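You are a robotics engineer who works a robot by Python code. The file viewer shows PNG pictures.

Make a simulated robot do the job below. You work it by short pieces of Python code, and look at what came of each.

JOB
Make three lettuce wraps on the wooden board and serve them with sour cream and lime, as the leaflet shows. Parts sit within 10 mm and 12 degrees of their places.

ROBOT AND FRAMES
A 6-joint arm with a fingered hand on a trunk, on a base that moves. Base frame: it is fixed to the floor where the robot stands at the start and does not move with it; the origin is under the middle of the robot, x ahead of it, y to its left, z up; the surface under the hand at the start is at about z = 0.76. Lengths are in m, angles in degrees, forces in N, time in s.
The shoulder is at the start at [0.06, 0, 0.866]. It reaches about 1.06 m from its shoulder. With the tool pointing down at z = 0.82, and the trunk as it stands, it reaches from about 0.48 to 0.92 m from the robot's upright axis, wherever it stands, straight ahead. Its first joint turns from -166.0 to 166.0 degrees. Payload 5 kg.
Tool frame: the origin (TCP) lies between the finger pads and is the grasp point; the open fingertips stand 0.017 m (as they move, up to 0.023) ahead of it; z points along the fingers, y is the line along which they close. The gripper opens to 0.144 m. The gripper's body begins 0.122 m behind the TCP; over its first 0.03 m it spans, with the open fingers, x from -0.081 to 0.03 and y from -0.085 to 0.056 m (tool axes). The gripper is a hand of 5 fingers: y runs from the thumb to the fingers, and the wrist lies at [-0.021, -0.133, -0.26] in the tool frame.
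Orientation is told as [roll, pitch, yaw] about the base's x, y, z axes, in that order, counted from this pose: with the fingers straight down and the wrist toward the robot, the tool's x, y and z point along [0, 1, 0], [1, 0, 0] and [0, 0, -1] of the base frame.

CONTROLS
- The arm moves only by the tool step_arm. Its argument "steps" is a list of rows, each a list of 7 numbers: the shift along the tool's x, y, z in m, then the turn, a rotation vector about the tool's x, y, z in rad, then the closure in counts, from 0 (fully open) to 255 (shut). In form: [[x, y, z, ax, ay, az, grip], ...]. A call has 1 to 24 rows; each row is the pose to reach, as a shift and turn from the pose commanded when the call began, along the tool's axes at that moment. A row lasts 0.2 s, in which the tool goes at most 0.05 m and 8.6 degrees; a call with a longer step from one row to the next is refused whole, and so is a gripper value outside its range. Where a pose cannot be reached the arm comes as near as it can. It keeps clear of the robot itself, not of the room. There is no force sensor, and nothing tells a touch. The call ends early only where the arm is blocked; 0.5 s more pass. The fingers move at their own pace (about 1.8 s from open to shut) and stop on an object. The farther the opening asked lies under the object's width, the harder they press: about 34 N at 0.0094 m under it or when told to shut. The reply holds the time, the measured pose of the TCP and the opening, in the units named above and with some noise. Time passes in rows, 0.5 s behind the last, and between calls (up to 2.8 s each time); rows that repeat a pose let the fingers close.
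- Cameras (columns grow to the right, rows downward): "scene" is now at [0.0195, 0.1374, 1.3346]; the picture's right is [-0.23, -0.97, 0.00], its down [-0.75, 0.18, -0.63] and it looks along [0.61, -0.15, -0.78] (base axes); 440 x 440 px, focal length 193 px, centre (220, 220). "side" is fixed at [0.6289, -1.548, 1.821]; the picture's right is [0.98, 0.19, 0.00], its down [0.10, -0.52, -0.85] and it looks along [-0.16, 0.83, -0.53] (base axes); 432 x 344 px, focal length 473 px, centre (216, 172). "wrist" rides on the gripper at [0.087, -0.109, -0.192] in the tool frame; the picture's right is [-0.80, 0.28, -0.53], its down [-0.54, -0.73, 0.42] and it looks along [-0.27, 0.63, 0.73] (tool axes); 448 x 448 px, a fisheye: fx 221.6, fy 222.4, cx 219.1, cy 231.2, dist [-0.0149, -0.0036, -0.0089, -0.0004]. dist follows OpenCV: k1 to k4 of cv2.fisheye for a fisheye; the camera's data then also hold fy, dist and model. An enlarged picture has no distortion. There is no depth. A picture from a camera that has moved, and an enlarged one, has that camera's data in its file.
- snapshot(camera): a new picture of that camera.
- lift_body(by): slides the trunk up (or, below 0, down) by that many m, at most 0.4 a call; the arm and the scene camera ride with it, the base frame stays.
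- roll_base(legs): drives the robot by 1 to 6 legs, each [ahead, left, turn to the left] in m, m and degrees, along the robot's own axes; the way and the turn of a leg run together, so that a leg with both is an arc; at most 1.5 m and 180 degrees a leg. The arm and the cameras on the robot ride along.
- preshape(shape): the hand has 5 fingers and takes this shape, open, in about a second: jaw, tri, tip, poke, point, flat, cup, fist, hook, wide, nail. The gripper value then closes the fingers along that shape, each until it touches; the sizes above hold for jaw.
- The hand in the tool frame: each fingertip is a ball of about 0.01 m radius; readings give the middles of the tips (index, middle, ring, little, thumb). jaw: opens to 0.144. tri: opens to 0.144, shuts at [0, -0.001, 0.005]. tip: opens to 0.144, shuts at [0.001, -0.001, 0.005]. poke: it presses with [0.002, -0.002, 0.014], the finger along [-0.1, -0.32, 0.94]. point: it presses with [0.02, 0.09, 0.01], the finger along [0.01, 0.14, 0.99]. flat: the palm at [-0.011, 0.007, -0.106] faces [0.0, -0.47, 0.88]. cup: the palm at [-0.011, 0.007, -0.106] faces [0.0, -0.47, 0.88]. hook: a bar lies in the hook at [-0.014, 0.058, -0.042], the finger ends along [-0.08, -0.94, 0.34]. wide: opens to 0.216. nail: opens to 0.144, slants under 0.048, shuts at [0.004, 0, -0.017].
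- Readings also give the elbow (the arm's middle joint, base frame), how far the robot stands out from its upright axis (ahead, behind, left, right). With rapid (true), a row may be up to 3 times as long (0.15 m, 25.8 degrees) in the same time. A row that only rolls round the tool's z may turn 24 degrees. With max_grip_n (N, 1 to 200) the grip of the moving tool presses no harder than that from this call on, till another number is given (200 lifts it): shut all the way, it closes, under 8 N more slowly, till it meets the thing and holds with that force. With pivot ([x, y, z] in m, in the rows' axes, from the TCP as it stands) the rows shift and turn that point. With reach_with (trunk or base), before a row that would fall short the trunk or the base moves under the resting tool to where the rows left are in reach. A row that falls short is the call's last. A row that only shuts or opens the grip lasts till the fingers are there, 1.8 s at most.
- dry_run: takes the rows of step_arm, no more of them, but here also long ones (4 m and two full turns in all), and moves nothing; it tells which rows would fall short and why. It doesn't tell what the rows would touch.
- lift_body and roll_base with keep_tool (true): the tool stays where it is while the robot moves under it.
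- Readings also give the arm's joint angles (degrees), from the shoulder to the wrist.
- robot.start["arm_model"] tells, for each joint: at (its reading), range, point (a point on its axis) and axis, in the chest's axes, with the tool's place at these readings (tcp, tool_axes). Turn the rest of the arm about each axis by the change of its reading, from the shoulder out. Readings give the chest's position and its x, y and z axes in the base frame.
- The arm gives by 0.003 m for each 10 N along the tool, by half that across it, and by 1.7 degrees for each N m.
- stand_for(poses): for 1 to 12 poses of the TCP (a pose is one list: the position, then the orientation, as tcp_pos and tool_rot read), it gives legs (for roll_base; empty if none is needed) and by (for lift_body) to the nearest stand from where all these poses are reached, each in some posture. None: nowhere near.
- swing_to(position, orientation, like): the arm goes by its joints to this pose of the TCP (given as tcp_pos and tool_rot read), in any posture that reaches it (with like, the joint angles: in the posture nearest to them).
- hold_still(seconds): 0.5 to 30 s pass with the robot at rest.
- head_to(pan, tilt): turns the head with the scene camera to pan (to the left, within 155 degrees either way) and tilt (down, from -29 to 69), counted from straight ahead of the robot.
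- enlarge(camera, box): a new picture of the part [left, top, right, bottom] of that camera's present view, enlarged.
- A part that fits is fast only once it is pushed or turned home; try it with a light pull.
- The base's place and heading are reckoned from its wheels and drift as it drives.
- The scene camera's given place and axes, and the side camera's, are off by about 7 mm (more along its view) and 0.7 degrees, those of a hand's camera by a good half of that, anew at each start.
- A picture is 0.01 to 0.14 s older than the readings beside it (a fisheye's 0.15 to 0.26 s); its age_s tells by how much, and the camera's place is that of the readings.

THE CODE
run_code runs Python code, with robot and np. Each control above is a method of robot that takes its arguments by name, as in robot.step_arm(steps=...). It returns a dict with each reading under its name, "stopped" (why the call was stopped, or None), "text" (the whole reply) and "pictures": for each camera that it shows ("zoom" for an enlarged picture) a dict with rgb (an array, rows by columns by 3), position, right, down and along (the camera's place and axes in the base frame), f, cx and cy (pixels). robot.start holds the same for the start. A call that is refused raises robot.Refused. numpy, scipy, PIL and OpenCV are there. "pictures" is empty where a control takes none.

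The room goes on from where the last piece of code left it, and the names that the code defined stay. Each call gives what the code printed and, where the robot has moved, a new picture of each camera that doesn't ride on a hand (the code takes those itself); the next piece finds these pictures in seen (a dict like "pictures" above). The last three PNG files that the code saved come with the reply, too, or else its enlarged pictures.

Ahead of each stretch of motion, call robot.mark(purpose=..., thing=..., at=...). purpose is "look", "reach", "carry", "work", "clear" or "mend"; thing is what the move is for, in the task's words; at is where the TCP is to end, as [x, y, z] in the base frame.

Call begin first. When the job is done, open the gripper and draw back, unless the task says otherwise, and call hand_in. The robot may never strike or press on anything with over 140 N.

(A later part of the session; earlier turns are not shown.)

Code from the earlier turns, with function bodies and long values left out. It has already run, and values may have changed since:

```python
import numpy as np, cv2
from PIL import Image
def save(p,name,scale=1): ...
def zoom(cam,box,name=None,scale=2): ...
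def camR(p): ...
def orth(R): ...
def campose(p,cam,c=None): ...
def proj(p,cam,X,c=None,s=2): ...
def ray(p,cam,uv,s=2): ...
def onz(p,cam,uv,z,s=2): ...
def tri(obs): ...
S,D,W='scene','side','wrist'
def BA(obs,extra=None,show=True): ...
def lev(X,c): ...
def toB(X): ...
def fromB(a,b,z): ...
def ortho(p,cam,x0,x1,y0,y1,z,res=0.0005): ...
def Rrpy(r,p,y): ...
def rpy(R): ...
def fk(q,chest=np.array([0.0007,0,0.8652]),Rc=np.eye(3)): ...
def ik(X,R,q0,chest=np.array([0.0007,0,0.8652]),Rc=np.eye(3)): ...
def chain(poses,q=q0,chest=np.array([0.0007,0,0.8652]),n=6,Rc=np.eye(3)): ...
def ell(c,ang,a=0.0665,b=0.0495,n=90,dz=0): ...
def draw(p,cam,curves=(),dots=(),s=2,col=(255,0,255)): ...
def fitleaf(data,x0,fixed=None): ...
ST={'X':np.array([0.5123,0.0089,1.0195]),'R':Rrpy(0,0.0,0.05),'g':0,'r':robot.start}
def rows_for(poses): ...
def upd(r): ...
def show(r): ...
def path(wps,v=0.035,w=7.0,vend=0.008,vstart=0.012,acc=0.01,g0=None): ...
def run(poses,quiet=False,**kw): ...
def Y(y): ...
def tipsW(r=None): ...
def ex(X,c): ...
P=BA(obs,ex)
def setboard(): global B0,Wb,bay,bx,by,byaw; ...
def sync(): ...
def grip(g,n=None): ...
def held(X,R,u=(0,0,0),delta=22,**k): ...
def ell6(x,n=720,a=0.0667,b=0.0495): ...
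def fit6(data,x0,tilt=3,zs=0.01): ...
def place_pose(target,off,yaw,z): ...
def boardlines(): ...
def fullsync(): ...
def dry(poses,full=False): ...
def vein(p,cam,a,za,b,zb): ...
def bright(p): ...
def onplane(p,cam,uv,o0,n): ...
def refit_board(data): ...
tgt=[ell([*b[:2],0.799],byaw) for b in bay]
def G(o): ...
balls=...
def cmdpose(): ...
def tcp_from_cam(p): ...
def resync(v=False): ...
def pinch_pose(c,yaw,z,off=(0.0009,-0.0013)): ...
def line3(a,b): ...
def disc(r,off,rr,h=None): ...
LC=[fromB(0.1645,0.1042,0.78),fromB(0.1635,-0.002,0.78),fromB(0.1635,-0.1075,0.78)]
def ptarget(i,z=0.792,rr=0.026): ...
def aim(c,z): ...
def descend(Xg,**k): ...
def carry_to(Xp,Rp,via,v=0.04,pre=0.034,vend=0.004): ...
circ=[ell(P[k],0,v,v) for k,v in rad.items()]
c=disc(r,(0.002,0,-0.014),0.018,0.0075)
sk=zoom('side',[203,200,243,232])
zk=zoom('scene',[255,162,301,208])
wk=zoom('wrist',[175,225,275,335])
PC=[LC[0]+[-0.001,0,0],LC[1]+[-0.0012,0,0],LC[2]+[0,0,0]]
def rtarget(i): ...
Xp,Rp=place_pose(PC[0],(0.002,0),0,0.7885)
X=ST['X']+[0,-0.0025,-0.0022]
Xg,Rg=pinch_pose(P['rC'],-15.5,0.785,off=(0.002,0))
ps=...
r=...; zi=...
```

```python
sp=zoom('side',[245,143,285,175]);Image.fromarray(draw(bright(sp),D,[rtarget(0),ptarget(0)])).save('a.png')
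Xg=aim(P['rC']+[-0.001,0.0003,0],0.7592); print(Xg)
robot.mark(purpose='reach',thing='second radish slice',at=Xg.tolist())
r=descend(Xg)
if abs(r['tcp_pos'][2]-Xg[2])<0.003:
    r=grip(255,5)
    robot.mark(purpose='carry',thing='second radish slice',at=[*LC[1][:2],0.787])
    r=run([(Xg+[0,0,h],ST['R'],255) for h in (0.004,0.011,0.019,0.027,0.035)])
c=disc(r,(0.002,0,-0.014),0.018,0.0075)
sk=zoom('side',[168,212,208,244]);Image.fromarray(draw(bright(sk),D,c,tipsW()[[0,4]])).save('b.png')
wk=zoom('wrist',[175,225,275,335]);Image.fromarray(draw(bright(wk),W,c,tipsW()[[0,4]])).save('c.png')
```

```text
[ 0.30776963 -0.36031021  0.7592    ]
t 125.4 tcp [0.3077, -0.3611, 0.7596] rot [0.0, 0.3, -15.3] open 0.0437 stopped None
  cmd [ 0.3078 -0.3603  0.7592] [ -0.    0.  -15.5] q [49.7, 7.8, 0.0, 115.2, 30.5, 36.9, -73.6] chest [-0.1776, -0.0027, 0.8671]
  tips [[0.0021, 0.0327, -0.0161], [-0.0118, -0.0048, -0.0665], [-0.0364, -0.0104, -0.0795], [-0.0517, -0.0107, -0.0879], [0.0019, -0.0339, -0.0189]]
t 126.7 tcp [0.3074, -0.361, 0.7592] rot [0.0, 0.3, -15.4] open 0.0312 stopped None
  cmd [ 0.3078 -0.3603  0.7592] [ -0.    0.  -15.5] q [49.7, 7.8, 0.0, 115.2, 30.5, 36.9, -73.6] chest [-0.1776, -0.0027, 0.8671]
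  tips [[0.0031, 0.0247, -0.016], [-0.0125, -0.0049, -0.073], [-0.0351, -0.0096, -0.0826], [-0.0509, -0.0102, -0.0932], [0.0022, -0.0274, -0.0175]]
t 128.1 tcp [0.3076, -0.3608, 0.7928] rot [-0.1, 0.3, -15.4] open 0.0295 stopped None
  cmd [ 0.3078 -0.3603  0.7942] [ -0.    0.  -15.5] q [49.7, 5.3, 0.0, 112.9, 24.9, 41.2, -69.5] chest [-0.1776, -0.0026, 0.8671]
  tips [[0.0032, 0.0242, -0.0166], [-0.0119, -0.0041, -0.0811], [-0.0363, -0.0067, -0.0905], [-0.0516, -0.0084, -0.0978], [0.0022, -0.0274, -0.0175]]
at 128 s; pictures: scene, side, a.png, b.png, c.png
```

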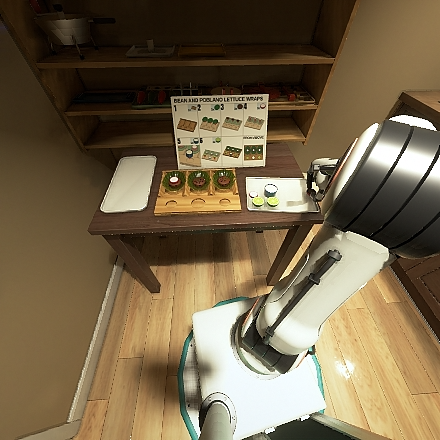

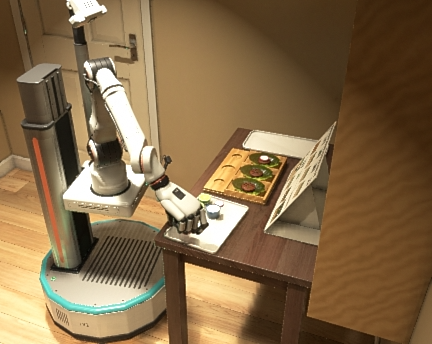

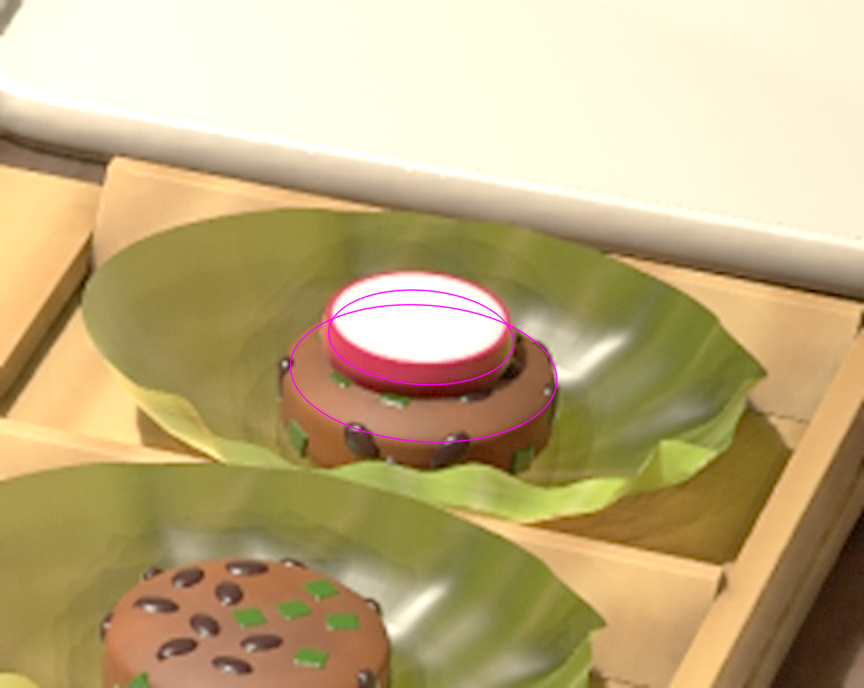

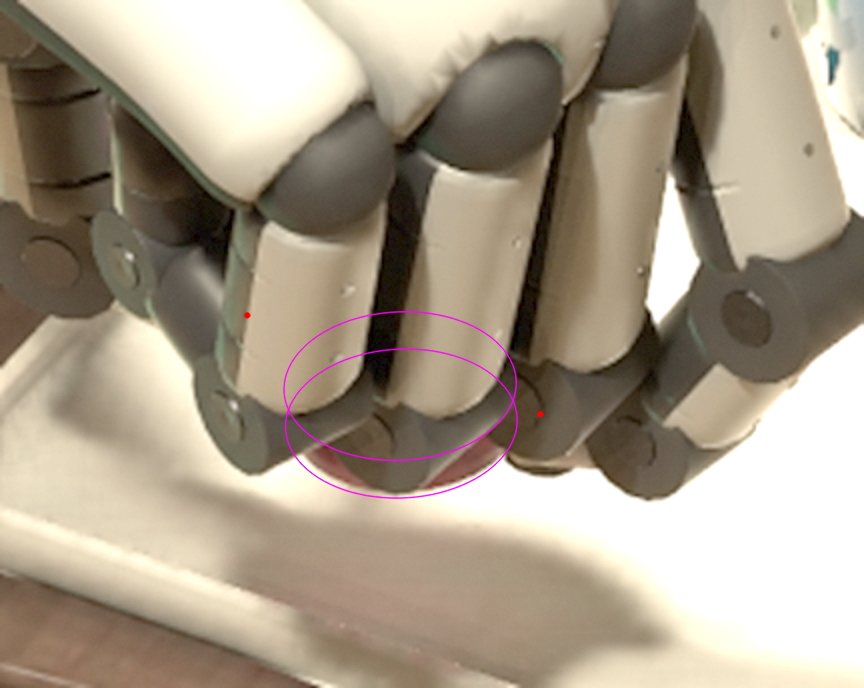

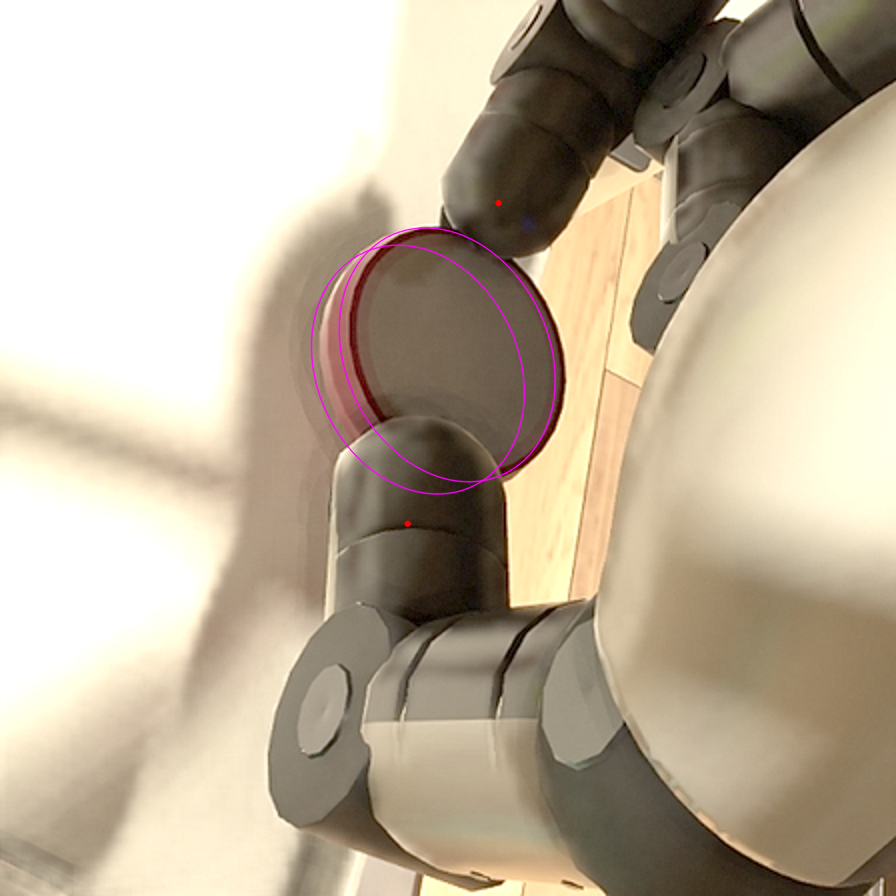

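```python
q=tri([(sp,D,(419,317)),(zi,S,(216,386))]); print('radish 1',q.round(4),toB(q).round(4),PC[0].round(4))
def rtarget(i): return ell([*PC[i][:2],0.8025],0,0.018,0.018)
Xp,Rp=place_pose(PC[1]+[0,-0.001,0],(0.002,0),-12,0.7895)
robot.mark(purpose='carry',thing='second radish slice',at=Xp.tolist())
X=ST['X']
ps=path([(X+[0.016,0.03,0.028],Y(-15),255),([0.42,-0.12,0.838],Y(-13),255),(Xp+[-0.003,-0.008,0.028],Rp,255),(Xp+[0,0,0.01],Rp,255),(Xp,Rp,255)],v=0.038,w=7,vend=0.004,vstart=0.008,acc=0.008); print(len(ps))
if dry(ps):
    r=run(ps)
    wi=zoom('wrist',[165,215,285,345]);Image.fromarray(draw(bright(wi),W,[rtarget(1)],tipsW()[[0,4]])).save('a.png')
    si=zoom('side',[235,152,279,187]);Image.fromarray(draw(bright(si),D,[rtarget(1)],tipsW()[[0,4]])).save('b.png')
    zi=zoom('scene',[180,158,220,198]);Image.fromarray(draw(bright(zi),S,[rtarget(1)],tipsW()[[0,4]])).save('c.png')
```

```text
radish 1 [0.5124 0.1669 0.8052] [0.1632 0.1027 0.8052] [0.513  0.1682 0.78  ]
18
dry: every row is in reach
t 132.3 tcp [0.493, 0.0619, 0.7887] rot [0.2, 0.2, -11.8] open 0.0295 stopped None
  cmd [0.4919 0.061  0.7895] [  0.   0. -12.] q [-8.1, 9.8, 0.0, 108.1, -33.1, 33.7, 29.5] chest [-0.1773, 0.0003, 0.8656]
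  tips [[0.0032, 0.0242, -0.0166], [-0.0119, -0.0041, -0.0811], [-0.0363, -0.0067, -0.0905], [-0.0516, -0.0084, -0.0978], [0.0022, -0.0274, -0.0175]]
at 132 s; pictures: scene, side, a.png, b.png, c.png
```

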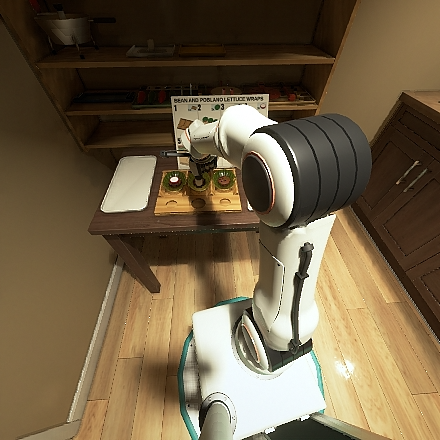

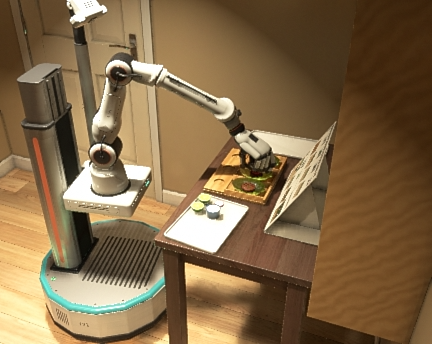

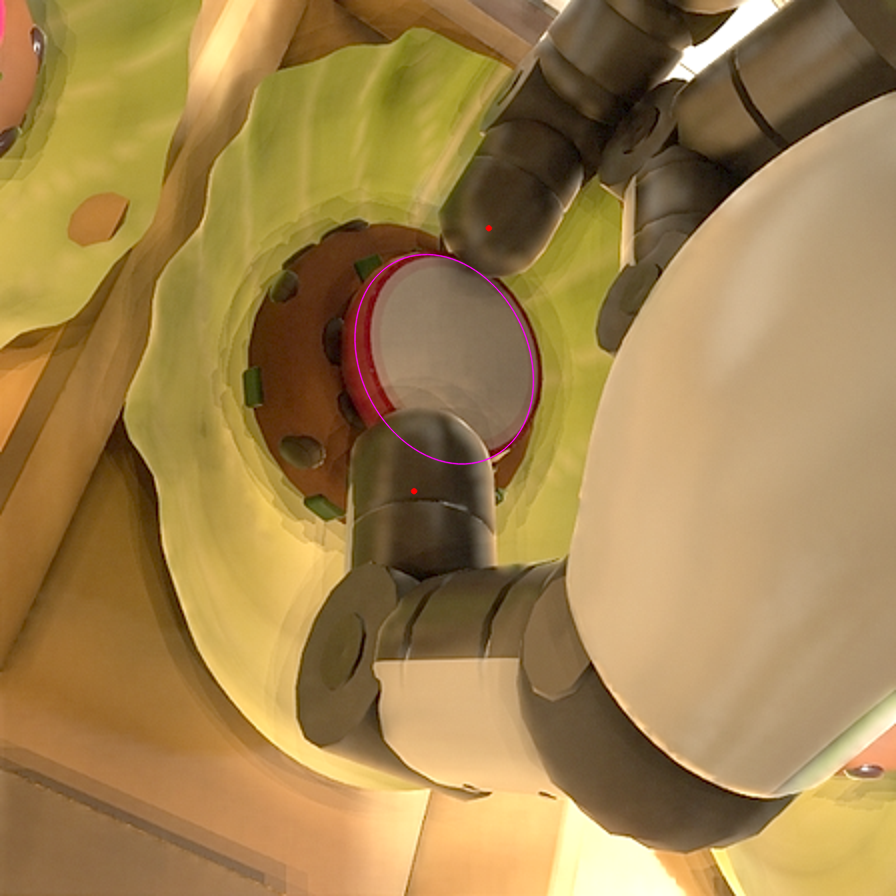

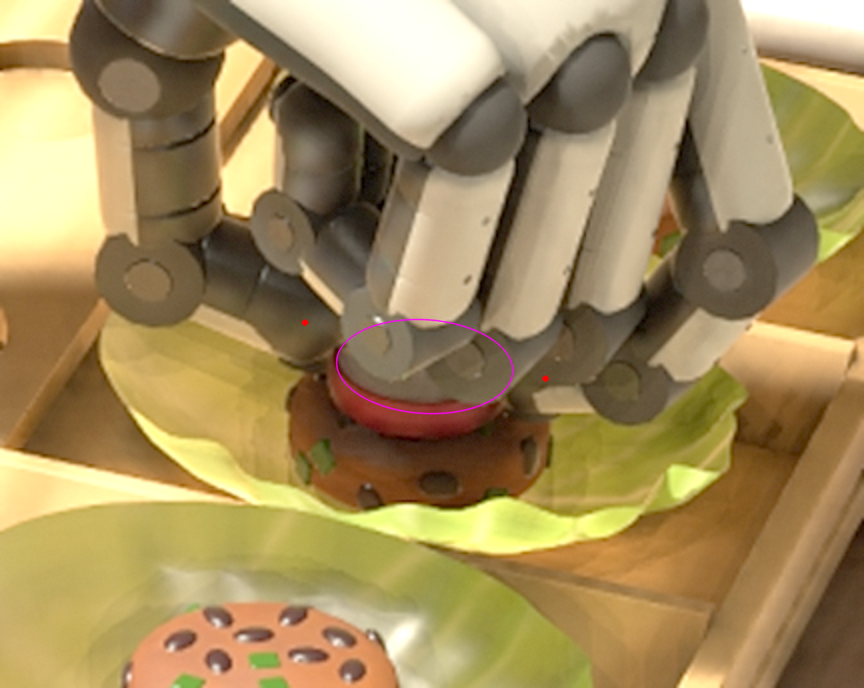

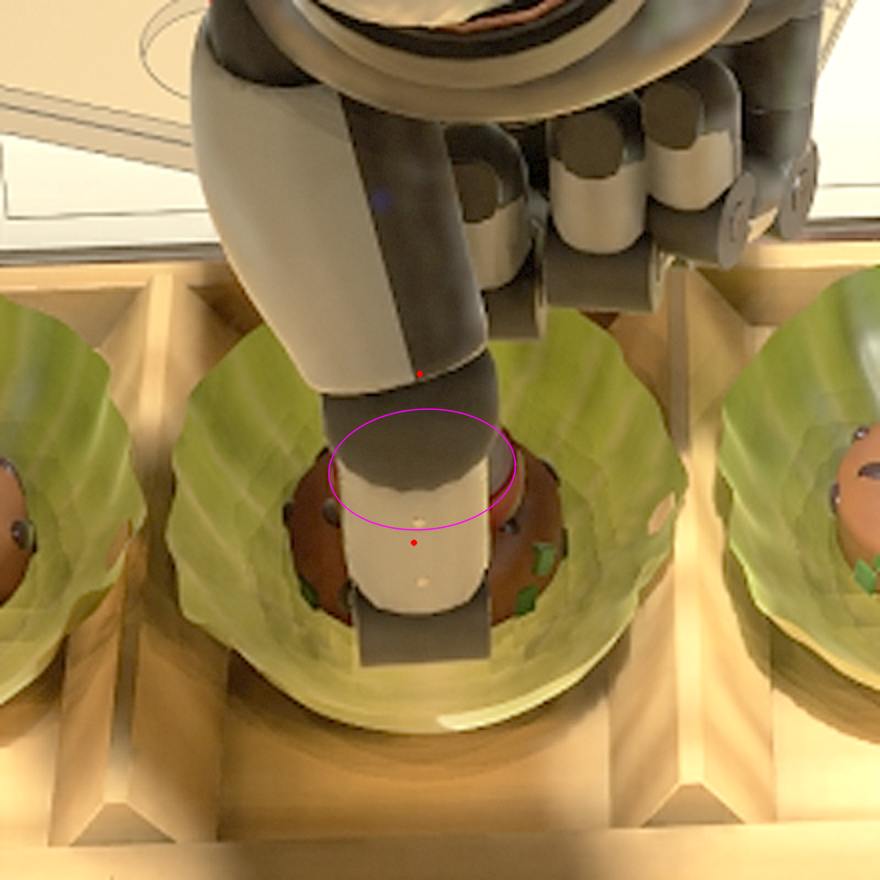

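```python
robot.mark(purpose='clear',thing='second radish slice',at=(ST['X']+[0,0,0.03]).tolist())
r=grip(G(0.045)); X=ST['X']
Xg,Rg=pinch_pose(P['rA'],-41,0.803,off=(0.002,-0.003))
ps=path([(X+[0,0,0.025],ST['R'],G(0.045)),([0.43,-0.06,0.832],Y(-30),G(0.045)),(Xg+[0.003,0.006,0.014],Rg,G(0.045)),(Xg,Rg,G(0.045))],v=0.04,w=7,vstart=0.008); print(len(ps))
if dry(ps+[(Xg-[0,0,0.044],Rg,G(0.045))]):
    robot.mark(purpose='reach',thing='third radish slice',at=[Xg[0],Xg[1],0.759])
    r=run(ps); resync(True)
    wi=zoom('wrist',[135,215,295,385]);Image.fromarray(draw(wi,W,circ+balls(),tipsW()[[0,4]])).save('a.png')
    si=zoom('side',[185,175,245,223]);Image.fromarray(draw(bright(si),D,circ,tipsW())).save('b.png')
    zi=zoom('scene',[235,160,290,215]);Image.fromarray(draw(bright(zi),S,circ,tipsW())).save('c.png')
```

```text
t 134.6 tcp [0.4923, 0.061, 0.7881] rot [0.2, 0.2, -11.8] open 0.0438 stopped None
  cmd [0.4919 0.061  0.7895] [  0.   0. -12.] q [-8.1, 9.7, 0.0, 108.2, -33.1, 33.6, 29.6] chest [-0.1772, 0.0003, 0.8656]
  tips [[0.0018, 0.0327, -0.0162], [-0.0121, -0.006, -0.0671], [-0.0361, -0.0104, -0.079], [-0.0518, -0.0118, -0.0874], [0.0019, -0.0349, -0.0187]]
11
dry: every row is in reach
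t 137.1 tcp [0.3799, -0.1492, 0.8031] rot [0.1, 0.1, -40.9] open 0.0438 stopped None
  cmd [ 0.3805 -0.1489  0.803 ] [  0.   0. -41.] q [11.5, -4.7, 0.0, 122.7, -42.3, 38.4, 42.4] chest [-0.1776, -0.0001, 0.8656]
  tips [[0.0018, 0.0327, -0.0162], [-0.0121, -0.006, -0.0671], [-0.0361, -0.0104, -0.079], [-0.0518, -0.0118, -0.0874], [0.0019, -0.0349, -0.0187]]
resync [ 0.0001 -0.0001 -0.0001] [  0.     0.   -40.99]
at 137 s; pictures: scene, side, a.png, b.png, c.png
```

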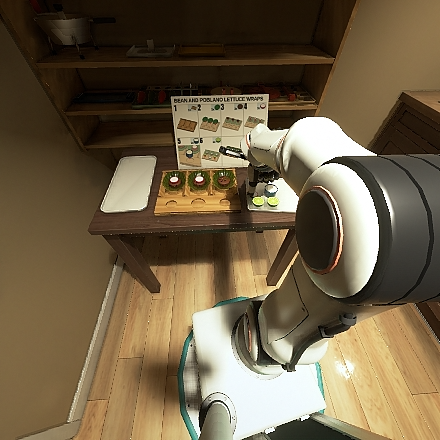

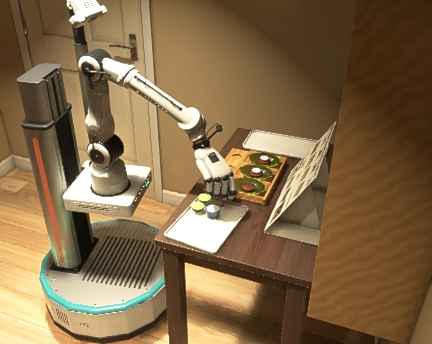

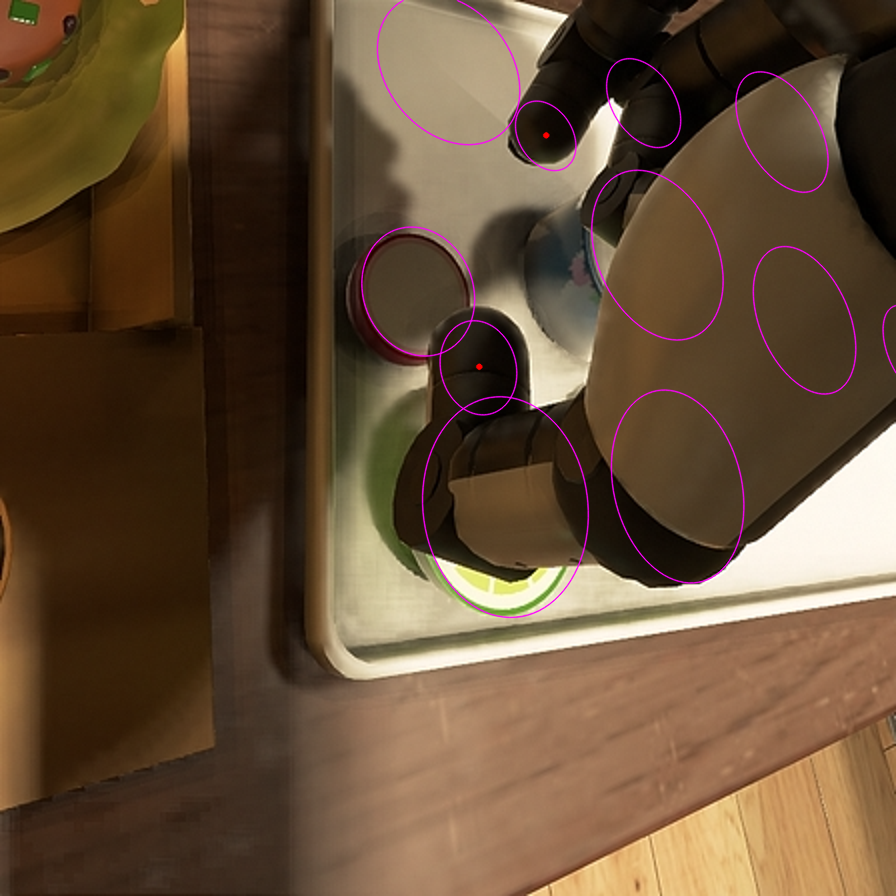

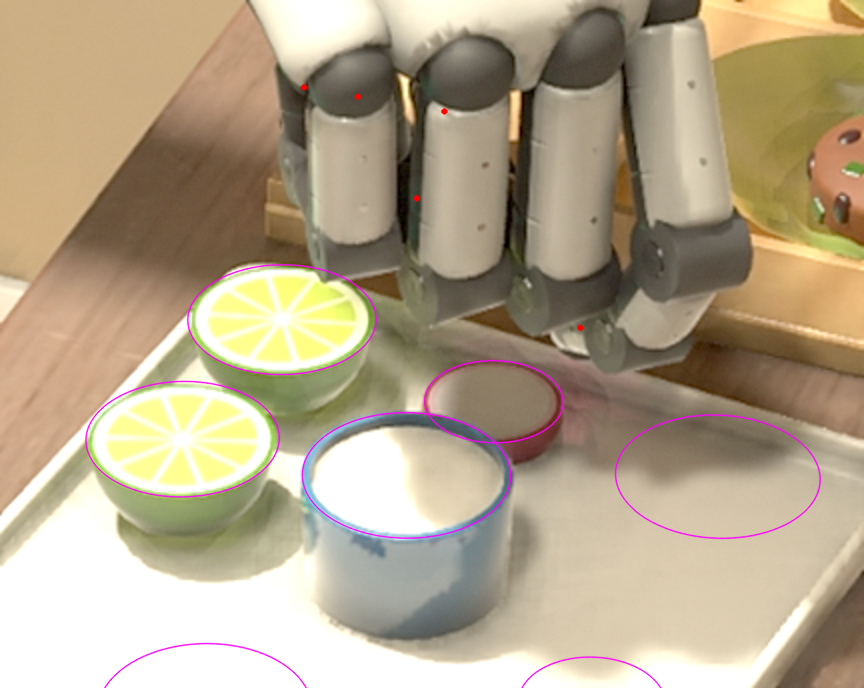

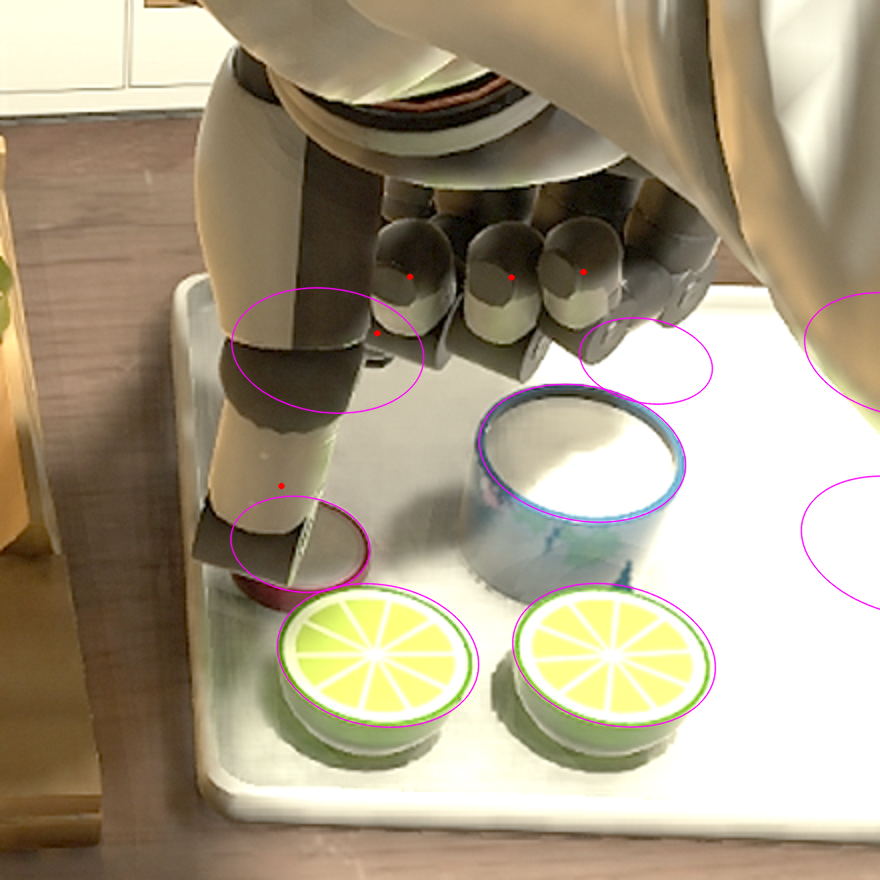

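```python
Xm,Rm=np.array(r['tcp_pos']),Rrpy(*r['tool_rot'])
tt=lambda X:(Rm.T@(X-Xm)).round(4)
def onx(p,cam,uv,x): return tt(onplane(p,cam,uv,Xm+Rm[:,0]*x,Rm[:,0]))
print('little PIP',tt(tri([(si,D,(318,250)),(zi,S,(688,298))])))
print('mid PIP',onx(si,D,(527,300),-0.022),'ring PIP',onx(si,D,(417,293),-0.046),'little PIP',onx(si,D,(318,250),-0.068))
print('idx DIP',onx(si,D,(603,345),-0.007),'idx PIP',onx(si,D,(652,258),-0.005))
print('ring DIP',onx(zi,S,(535,355),-0.046),'little DIP',onx(zi,S,(603,338),-0.064), 'mid DIP (left face)',onx(wi,W,(607,187),-0.002))
for k in ('cup','lime1','lime2','rA'): print(k,tt(P[k]))
print('rA',tri([(wi,W,(416,293)),(si,D,(493,401)),(zi,S,(300,545))]).round(4))
print('lime1',tri([(si,D,(281,319)),(zi,S,(375,654))]).round(4))
print('rim inner',tt(onz(wi,W,(333,150),0.7745)),tt(onz(wi,W,(331,600),0.7745)))
print('rim outer',tt(onz(wi,W,(310,150),0.7745)),tt(onz(wi,W,(305,600),0.7745)))
```

```text
little PIP [-0.0718  0.0201 -0.0646]
mid PIP [-0.022   0.0403 -0.0395] ring PIP [-0.046   0.0267 -0.0443] little PIP [-0.068   0.0152 -0.0603]
idx DIP [-0.007   0.0522 -0.026 ] idx PIP [-0.005   0.0677 -0.0604]
ring DIP [-0.046  -0.0127 -0.0619] little DIP [-0.064  -0.0409 -0.0947] mid DIP (left face) [-0.002   0.0059 -0.0454]
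cup [-0.0557  0.0354  0.0022]
lime1 [-0.0326 -0.0473  0.0118]
lime2 [-0.084  -0.0208  0.0114]
rA [ 0.0026 -0.0027  0.028 ]
rA [ 0.3792 -0.1448  0.7747]
lime1 [ 0.3227 -0.1423  0.7912]
rim inner [0.0423 0.021  0.0286] [-0.0038 -0.0801  0.0287]
rim outer [0.0482 0.0171 0.0287] [ 0.0022 -0.0823  0.0287]
at 137 s; pictures: none, as the robot has not moved
```

```python
P['rA']=np.array([0.3793,-0.1449,0.7747])
robot.mark(purpose='reach',thing='third radish slice',at=[*P['rA'][:2],0.782])
Rg=Rrpy(-6,0,-42)
Xh=P['rA']-Rg@np.array([0,-0.002,0.005]); Xh[2]=0.826
r=run(path([(Xh,Rg,ST['g'])],v=0.02),quiet=True)
r=upd(robot.preshape(shape='tip')); ST['g']=0
g=G(0.044)
ps=[(Xh-[0,0,h],Rg,g) for h in (0.0005,0.001,0.002,0.003,0.005,0.008,0.011,0.014)]
r=run(ps)
wi=zoom('wrist',[150,225,270,355]);Image.fromarray(draw(bright(wi),W,circ+balls(),tipsW()[[0,4]])).save('a.png')
zi=zoom('scene',[240,170,280,210]);Image.fromarray(draw(bright(zi),S,circ,tipsW()[[0,4]])).save('c.png')
print(tipsW()[[0,4]].round(4))
```

```text
t 143.2 tcp [0.381, -0.1473, 0.8112] rot [-5.9, 0.1, -42.2] open 0.0453 stopped None
  cmd [ 0.3811 -0.1458  0.812 ] [ -6.   0. -42.] q [7.3, -2.8, 0.0, 119.1, -51.2, 47.9, 44.9] chest [-0.1776, -0.0001, 0.8656]
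  tips [[-0.0008, 0.0317, 0.0064], [-0.0121, -0.006, -0.0671], [-0.0361, -0.0104, -0.079], [-0.0518, -0.0118, -0.0874], [0.0001, -0.0341, 0.004]]
[[ 0.4035 -0.1697  0.8049]
 [ 0.3555 -0.1246  0.8073]]
at 143 s; pictures: scene, side, a.png, c.png
```

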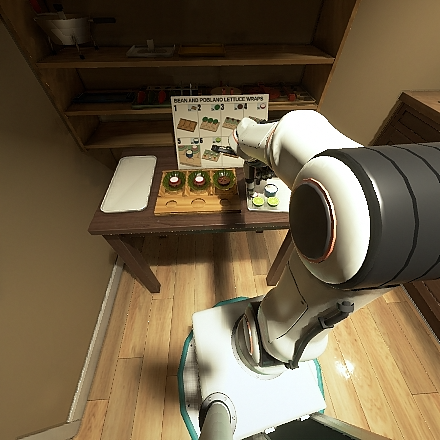

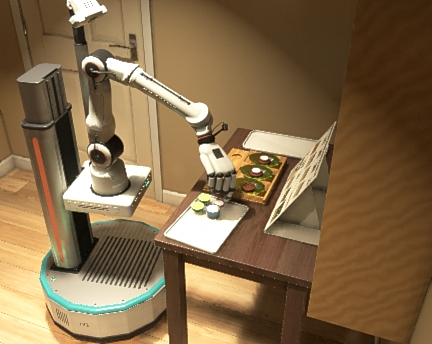

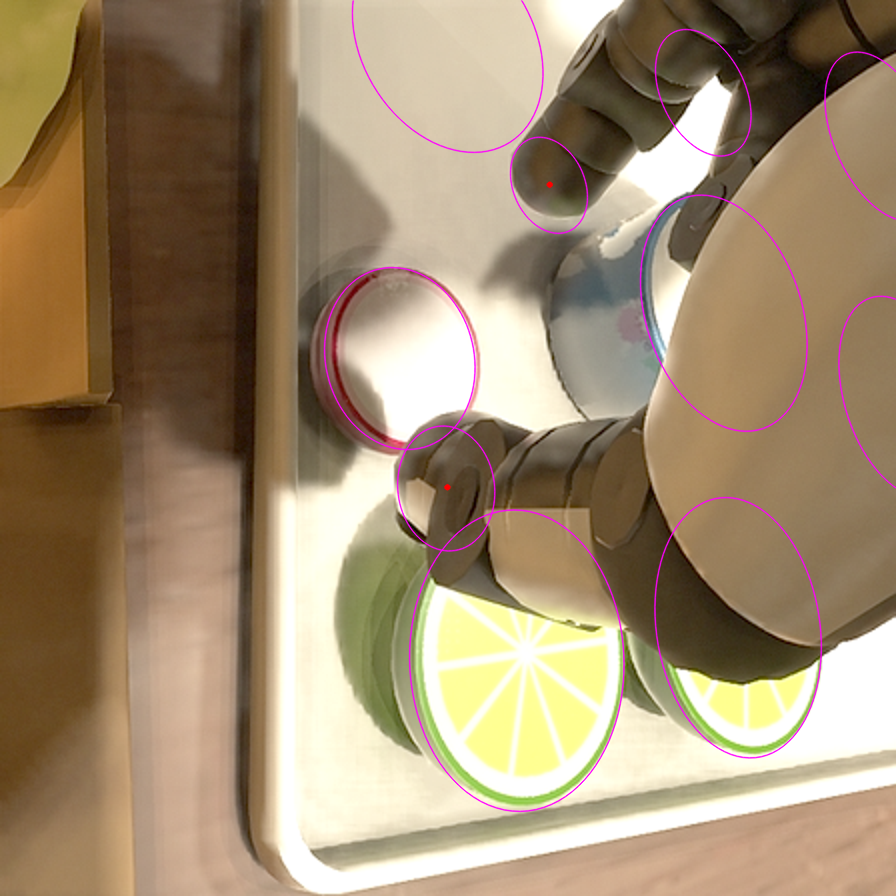

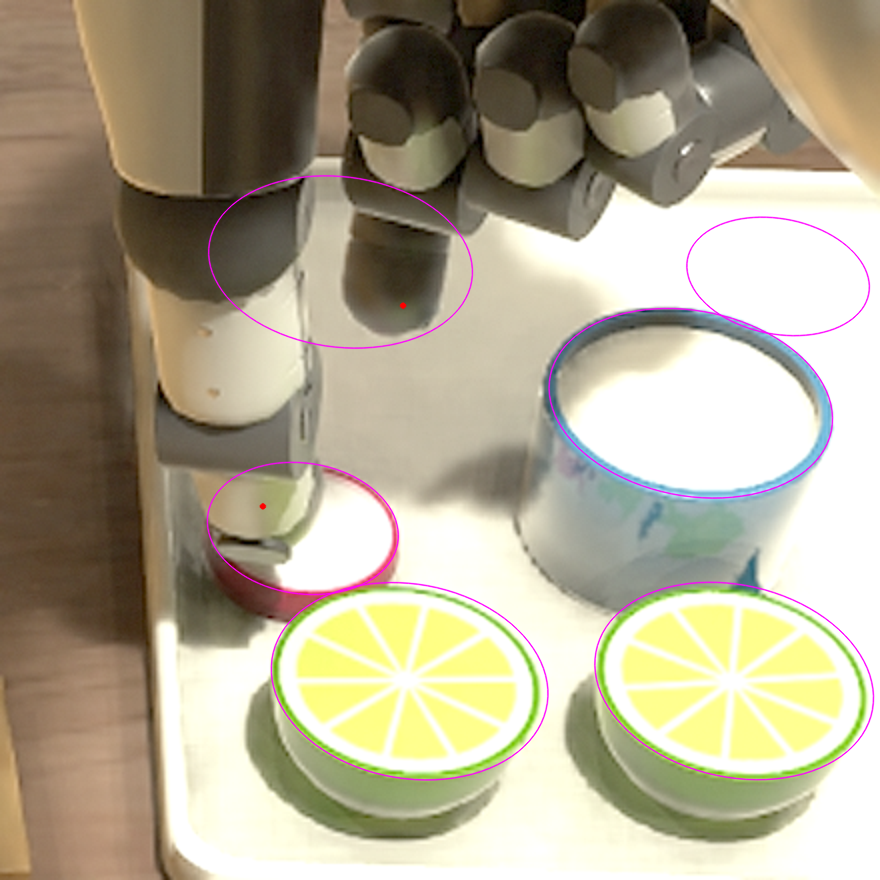

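```python
Xg=ST['X']+0.0009*np.array([0.669,0.743,0]); Xg[2]=0.7822
robot.mark(purpose='reach',thing='third radish slice',at=Xg.tolist())
r=descend(Xg)
wi=zoom('wrist',[165,230,265,340]);Image.fromarray(draw(bright(wi),W,circ+balls(),tipsW()[[0,4]])).save('a.png')
zi=zoom('scene',[240,173,275,208]);Image.fromarray(draw(bright(zi),S,circ,tipsW()[[0,4]])).save('c.png')
si=zoom('side',[192,182,236,217]);Image.fromarray(draw(bright(si),D,circ,tipsW()[[0,4]])).save('b.png')
```

```text
t 145.0 tcp [0.3821, -0.1456, 0.7837] rot [-6.0, 0.0, -42.2] open 0.0451 stopped None
  cmd [ 0.3817 -0.1452  0.7822] [ -6.   0. -42.] q [7.1, -0.7, 0.0, 121.4, -53.7, 44.1, 50.8] chest [-0.1777, 0.0, 0.8656]
  tips [[0.0006, 0.0321, 0.0045], [-0.0121, -0.006, -0.0671], [-0.0361, -0.0104, -0.079], [-0.0518, -0.0118, -0.0874], [-0.0012, -0.0351, 0.0045]]
at 145 s; pictures: scene, side, a.png, c.png, b.png
```

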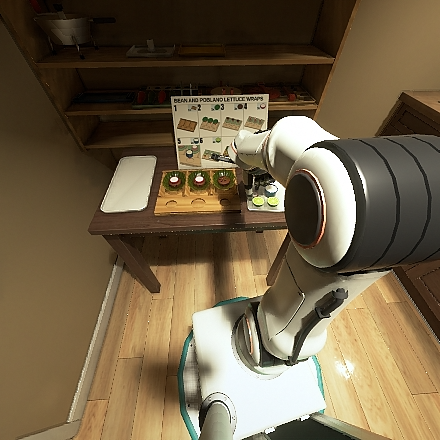

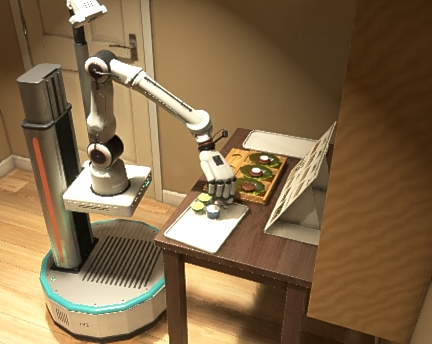

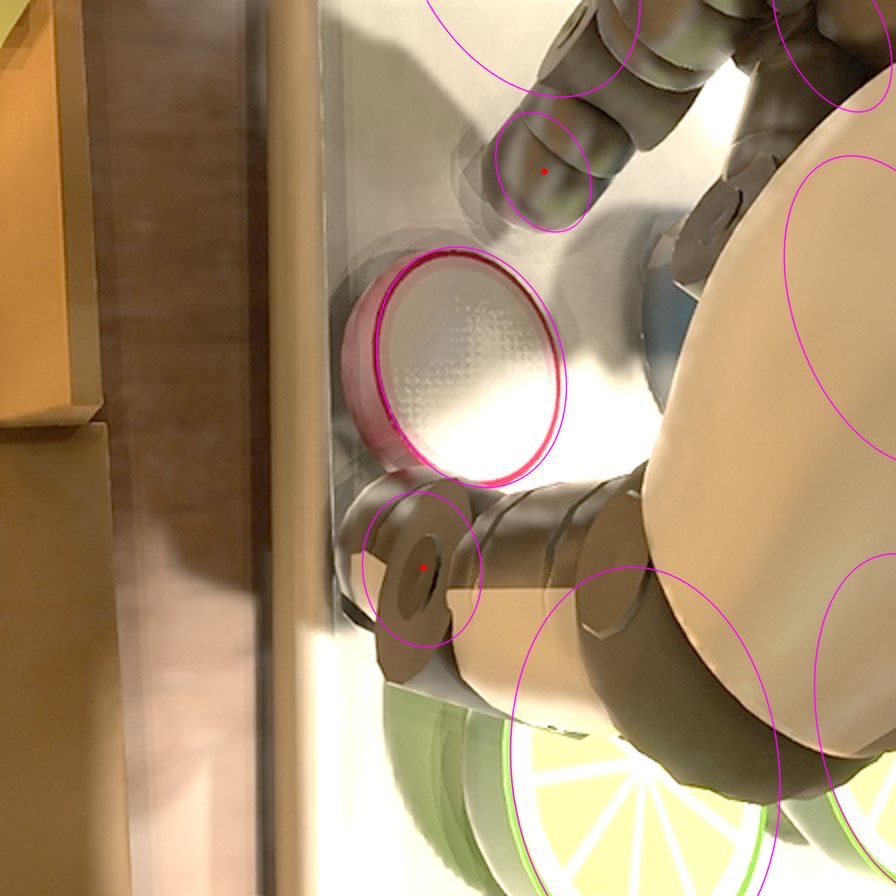

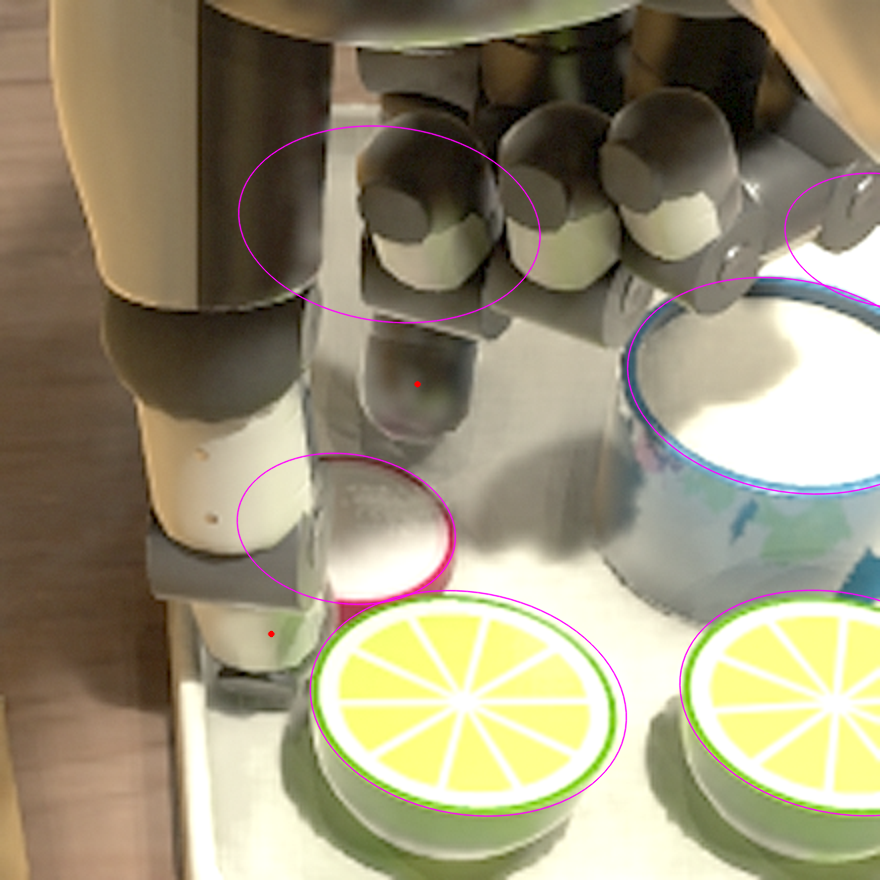

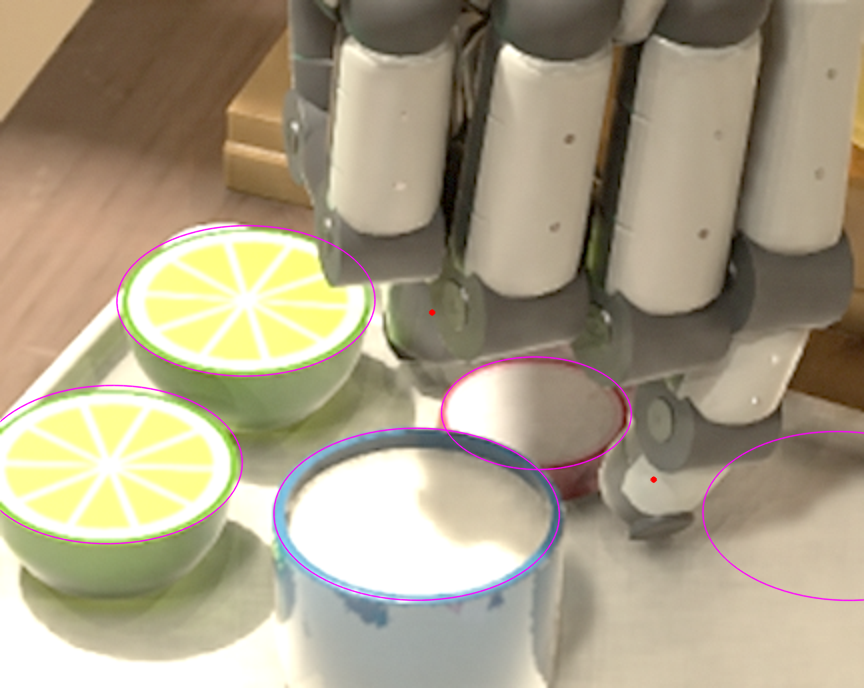

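```python
r=grip(255,4)
X=ST['X']
robot.mark(purpose='carry',thing='third radish slice',at=[*LC[2][:2],0.812])
r=run([(X+[0,0,h],ST['R'],255) for h in (0.004,0.010,0.018)])
c=disc(r,(0,-0.001,0.008),0.018,0.008)
wi=zoom('wrist',[165,230,265,340]);Image.fromarray(draw(bright(wi),W,c,tipsW()[[0,4]])).save('a.png')
zi=zoom('scene',[240,170,275,205]);Image.fromarray(draw(bright(zi),S,c,tipsW()[[0,4]])).save('c.png')
si=zoom('side',[197,182,237,214]);Image.fromarray(draw(bright(si),D,c,tipsW()[[0,4]])).save('b.png')
```

```text
t 145.7 tcp [0.3821, -0.1457, 0.7834] rot [-5.8, -0.2, -42.3] open 0.0331 stopped None
  cmd [ 0.3817 -0.1452  0.7822] [ -6.   0. -42.] q [7.1, -0.7, 0.0, 121.4, -54.0, 44.0, 51.0] chest [-0.1776, -0.0001, 0.8656]
  tips [[0.0005, 0.0268, 0.0064], [-0.0121, -0.006, -0.0671], [-0.0361, -0.0104, -0.079], [-0.0518, -0.0118, -0.0874], [0.0, -0.0281, 0.0035]]
t 146.9 tcp [0.3817, -0.145, 0.7995] rot [-6.1, 0.1, -42.1] open 0.0143 stopped None
  cmd [ 0.3817 -0.1452  0.8002] [ -6.   0. -42.] q [7.1, -1.9, 0.0, 120.1, -52.2, 46.4, 47.3] chest [-0.1776, 0.0, 0.8655]
  tips [[0.0008, 0.0171, 0.006], [-0.0137, -0.006, -0.0679], [-0.0349, -0.0096, -0.0782], [-0.0516, -0.0124, -0.0883], [0.0007, -0.019, 0.0044]]
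at 147 s; pictures: scene, side, a.png, c.png, b.png
```

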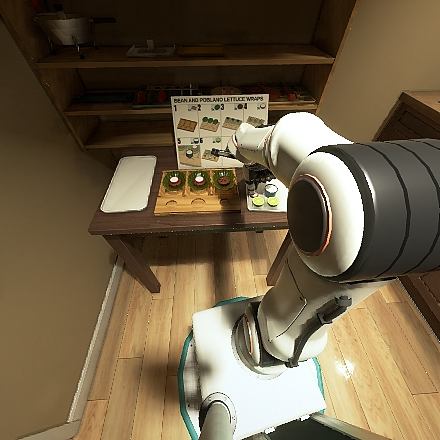

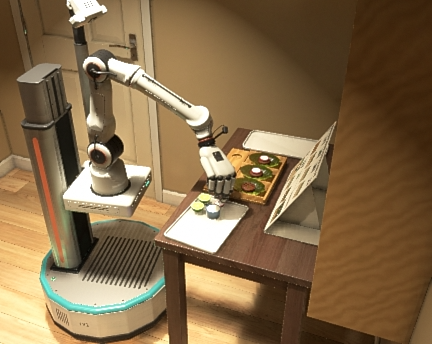

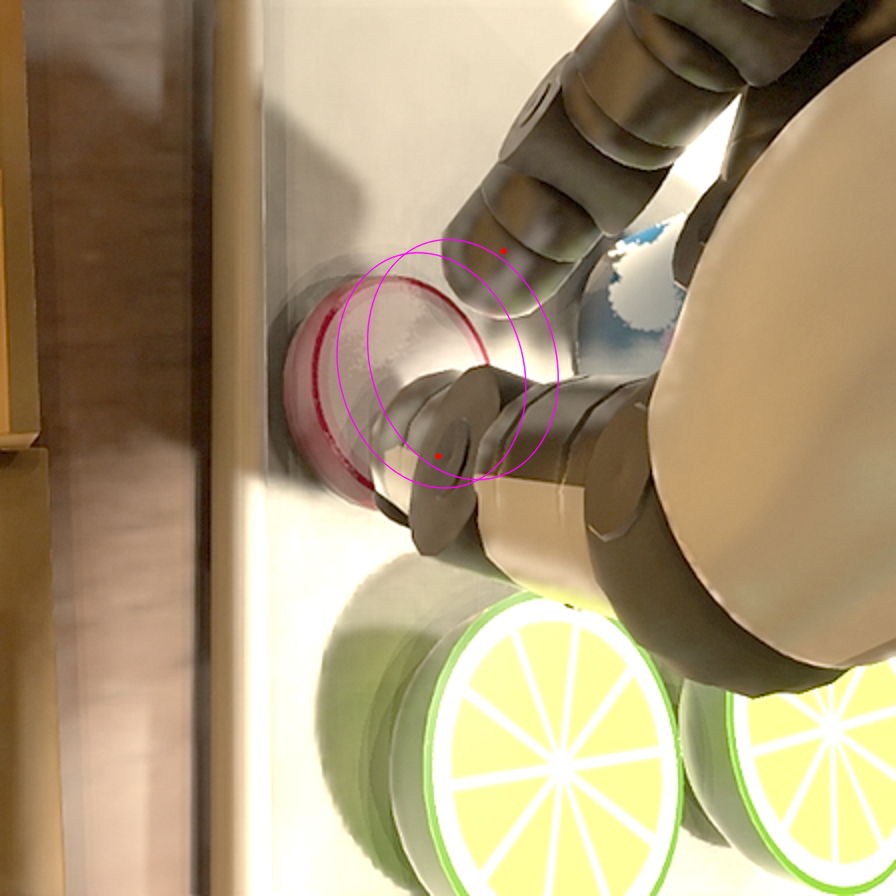

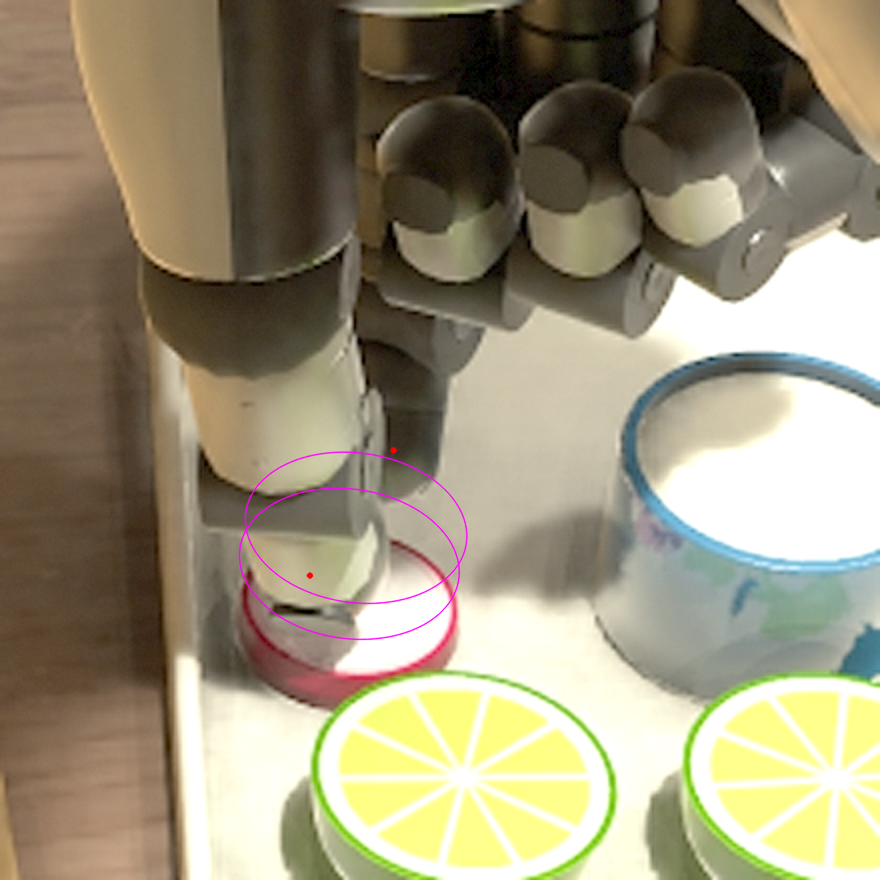

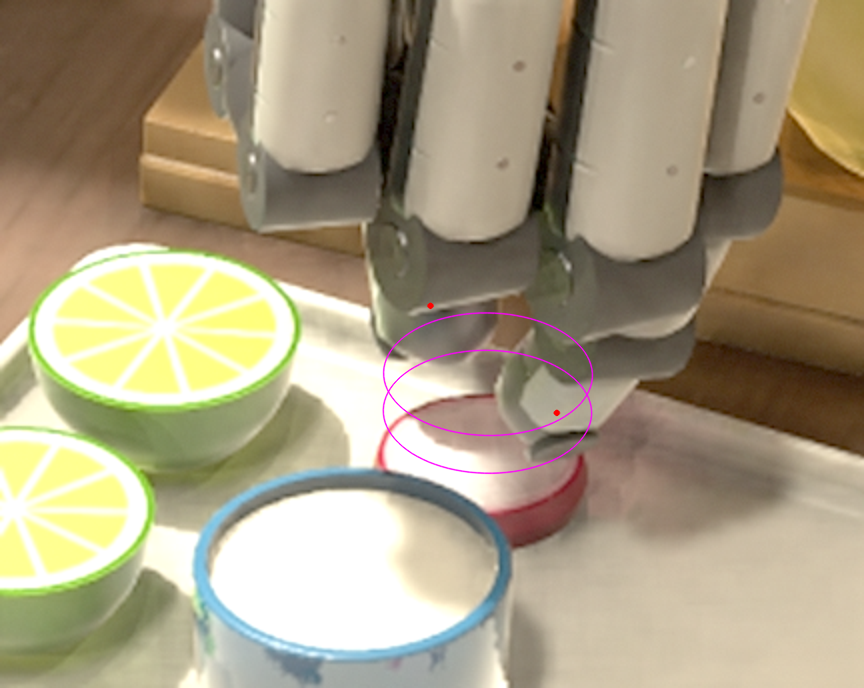

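```python
print(tri([(si,D,(481,453)),(zi,S,(351,605))]).round(4),onz(zi,S,(351,605),0.7747).round(4))
Image.fromarray(draw(bright(wi),W,[ell(P['rA'],0,.018,.018)])).save('a.png')
robot.mark(purpose='mend',thing='third radish slice',at=[*X[:2],0.783])
Rg=Rrpy(-3,-1.5,-42)
Xg=np.array([X[0]-0.0003,X[1]-0.0003,0.7826])
r=run([(ST['X'],ST['R'],G(0.043))])
r=run(path([(Xg+[0,0,0.008],Rg,ST['g']),(Xg,Rg,ST['g'])],v=0.012,vend=0.003,acc=0.006))
print(tipsW()[[0,4]].round(4))
r=run([(Xg,Rg,255)]*6,max_grip_n=5)
print(tipsW()[[0,4]].round(4))
c=[ell(P['rA'],0,.018,.018)]
wi=zoom('wrist',[165,230,265,340]);Image.fromarray(draw(bright(wi),W,c,tipsW()[[0,4]])).save('b.png')
si=zoom('side',[197,182,237,214]);Image.fromarray(draw(bright(si),D,c,tipsW()[[0,4]])).save('c.png')
```

```text
[ 0.3793 -0.146   0.775 ] [ 0.3794 -0.1462  0.7747]
t 152.3 tcp [0.3818, -0.145, 0.7995] rot [-6.1, 0.1, -42.1] open 0.0381 stopped None
  cmd [ 0.3817 -0.1452  0.8002] [ -6.   0. -42.] q [7.1, -1.9, 0.0, 120.0, -52.2, 46.4, 47.3] chest [-0.1776, -0.0001, 0.8656]
  tips [[-0.0007, 0.0318, 0.0058], [-0.0129, -0.0046, -0.0666], [-0.0349, -0.0096, -0.0782], [-0.0516, -0.0124, -0.0883], [0.0, -0.0332, 0.0042]]
t 153.4 tcp [0.3817, -0.1451, 0.7841] rot [-2.8, -1.6, -42.3] open 0.0386 stopped None
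  cmd [ 0.3814 -0.1455  0.7826] [ -3.   -1.5 -42. ] q [8.1, -2.6, 0.0, 124.0, -53.2, 39.5, 54.1] chest [-0.1778, 0.0, 0.8656]
  tips [[-0.0007, 0.0318, 0.0058], [-0.0129, -0.0046, -0.0666], [-0.0349, -0.0096, -0.0782], [-0.0516, -0.0124, -0.0883], [-0.0008, -0.0334, 0.0041]]
[[ 0.4047 -0.1673  0.7792]
 [ 0.3564 -0.1234  0.7791]]
t 155.3 tcp [0.3822, -0.1462, 0.7854] rot [-2.7, -1.8, -42.1] open 0.0228 stopped None
  cmd [ 0.3814 -0.1455  0.7826] [ -3.   -1.5 -42. ] q [8.1, -2.8, 0.0, 124.0, -53.6, 39.5, 54.4] chest [-0.1778, 0.0, 0.8656]
  tips [[0.0012, 0.0168, 0.0056], [-0.0109, -0.0035, -0.0805], [-0.0361, -0.0073, -0.0902], [-0.0525, -0.0091, -0.098], [0.0002, -0.0234, 0.0035]]
[[ 0.3954 -0.1569  0.7803]
 [ 0.365  -0.1306  0.7812]]
at 155 s; pictures: scene, side, a.png, b.png, c.png
```

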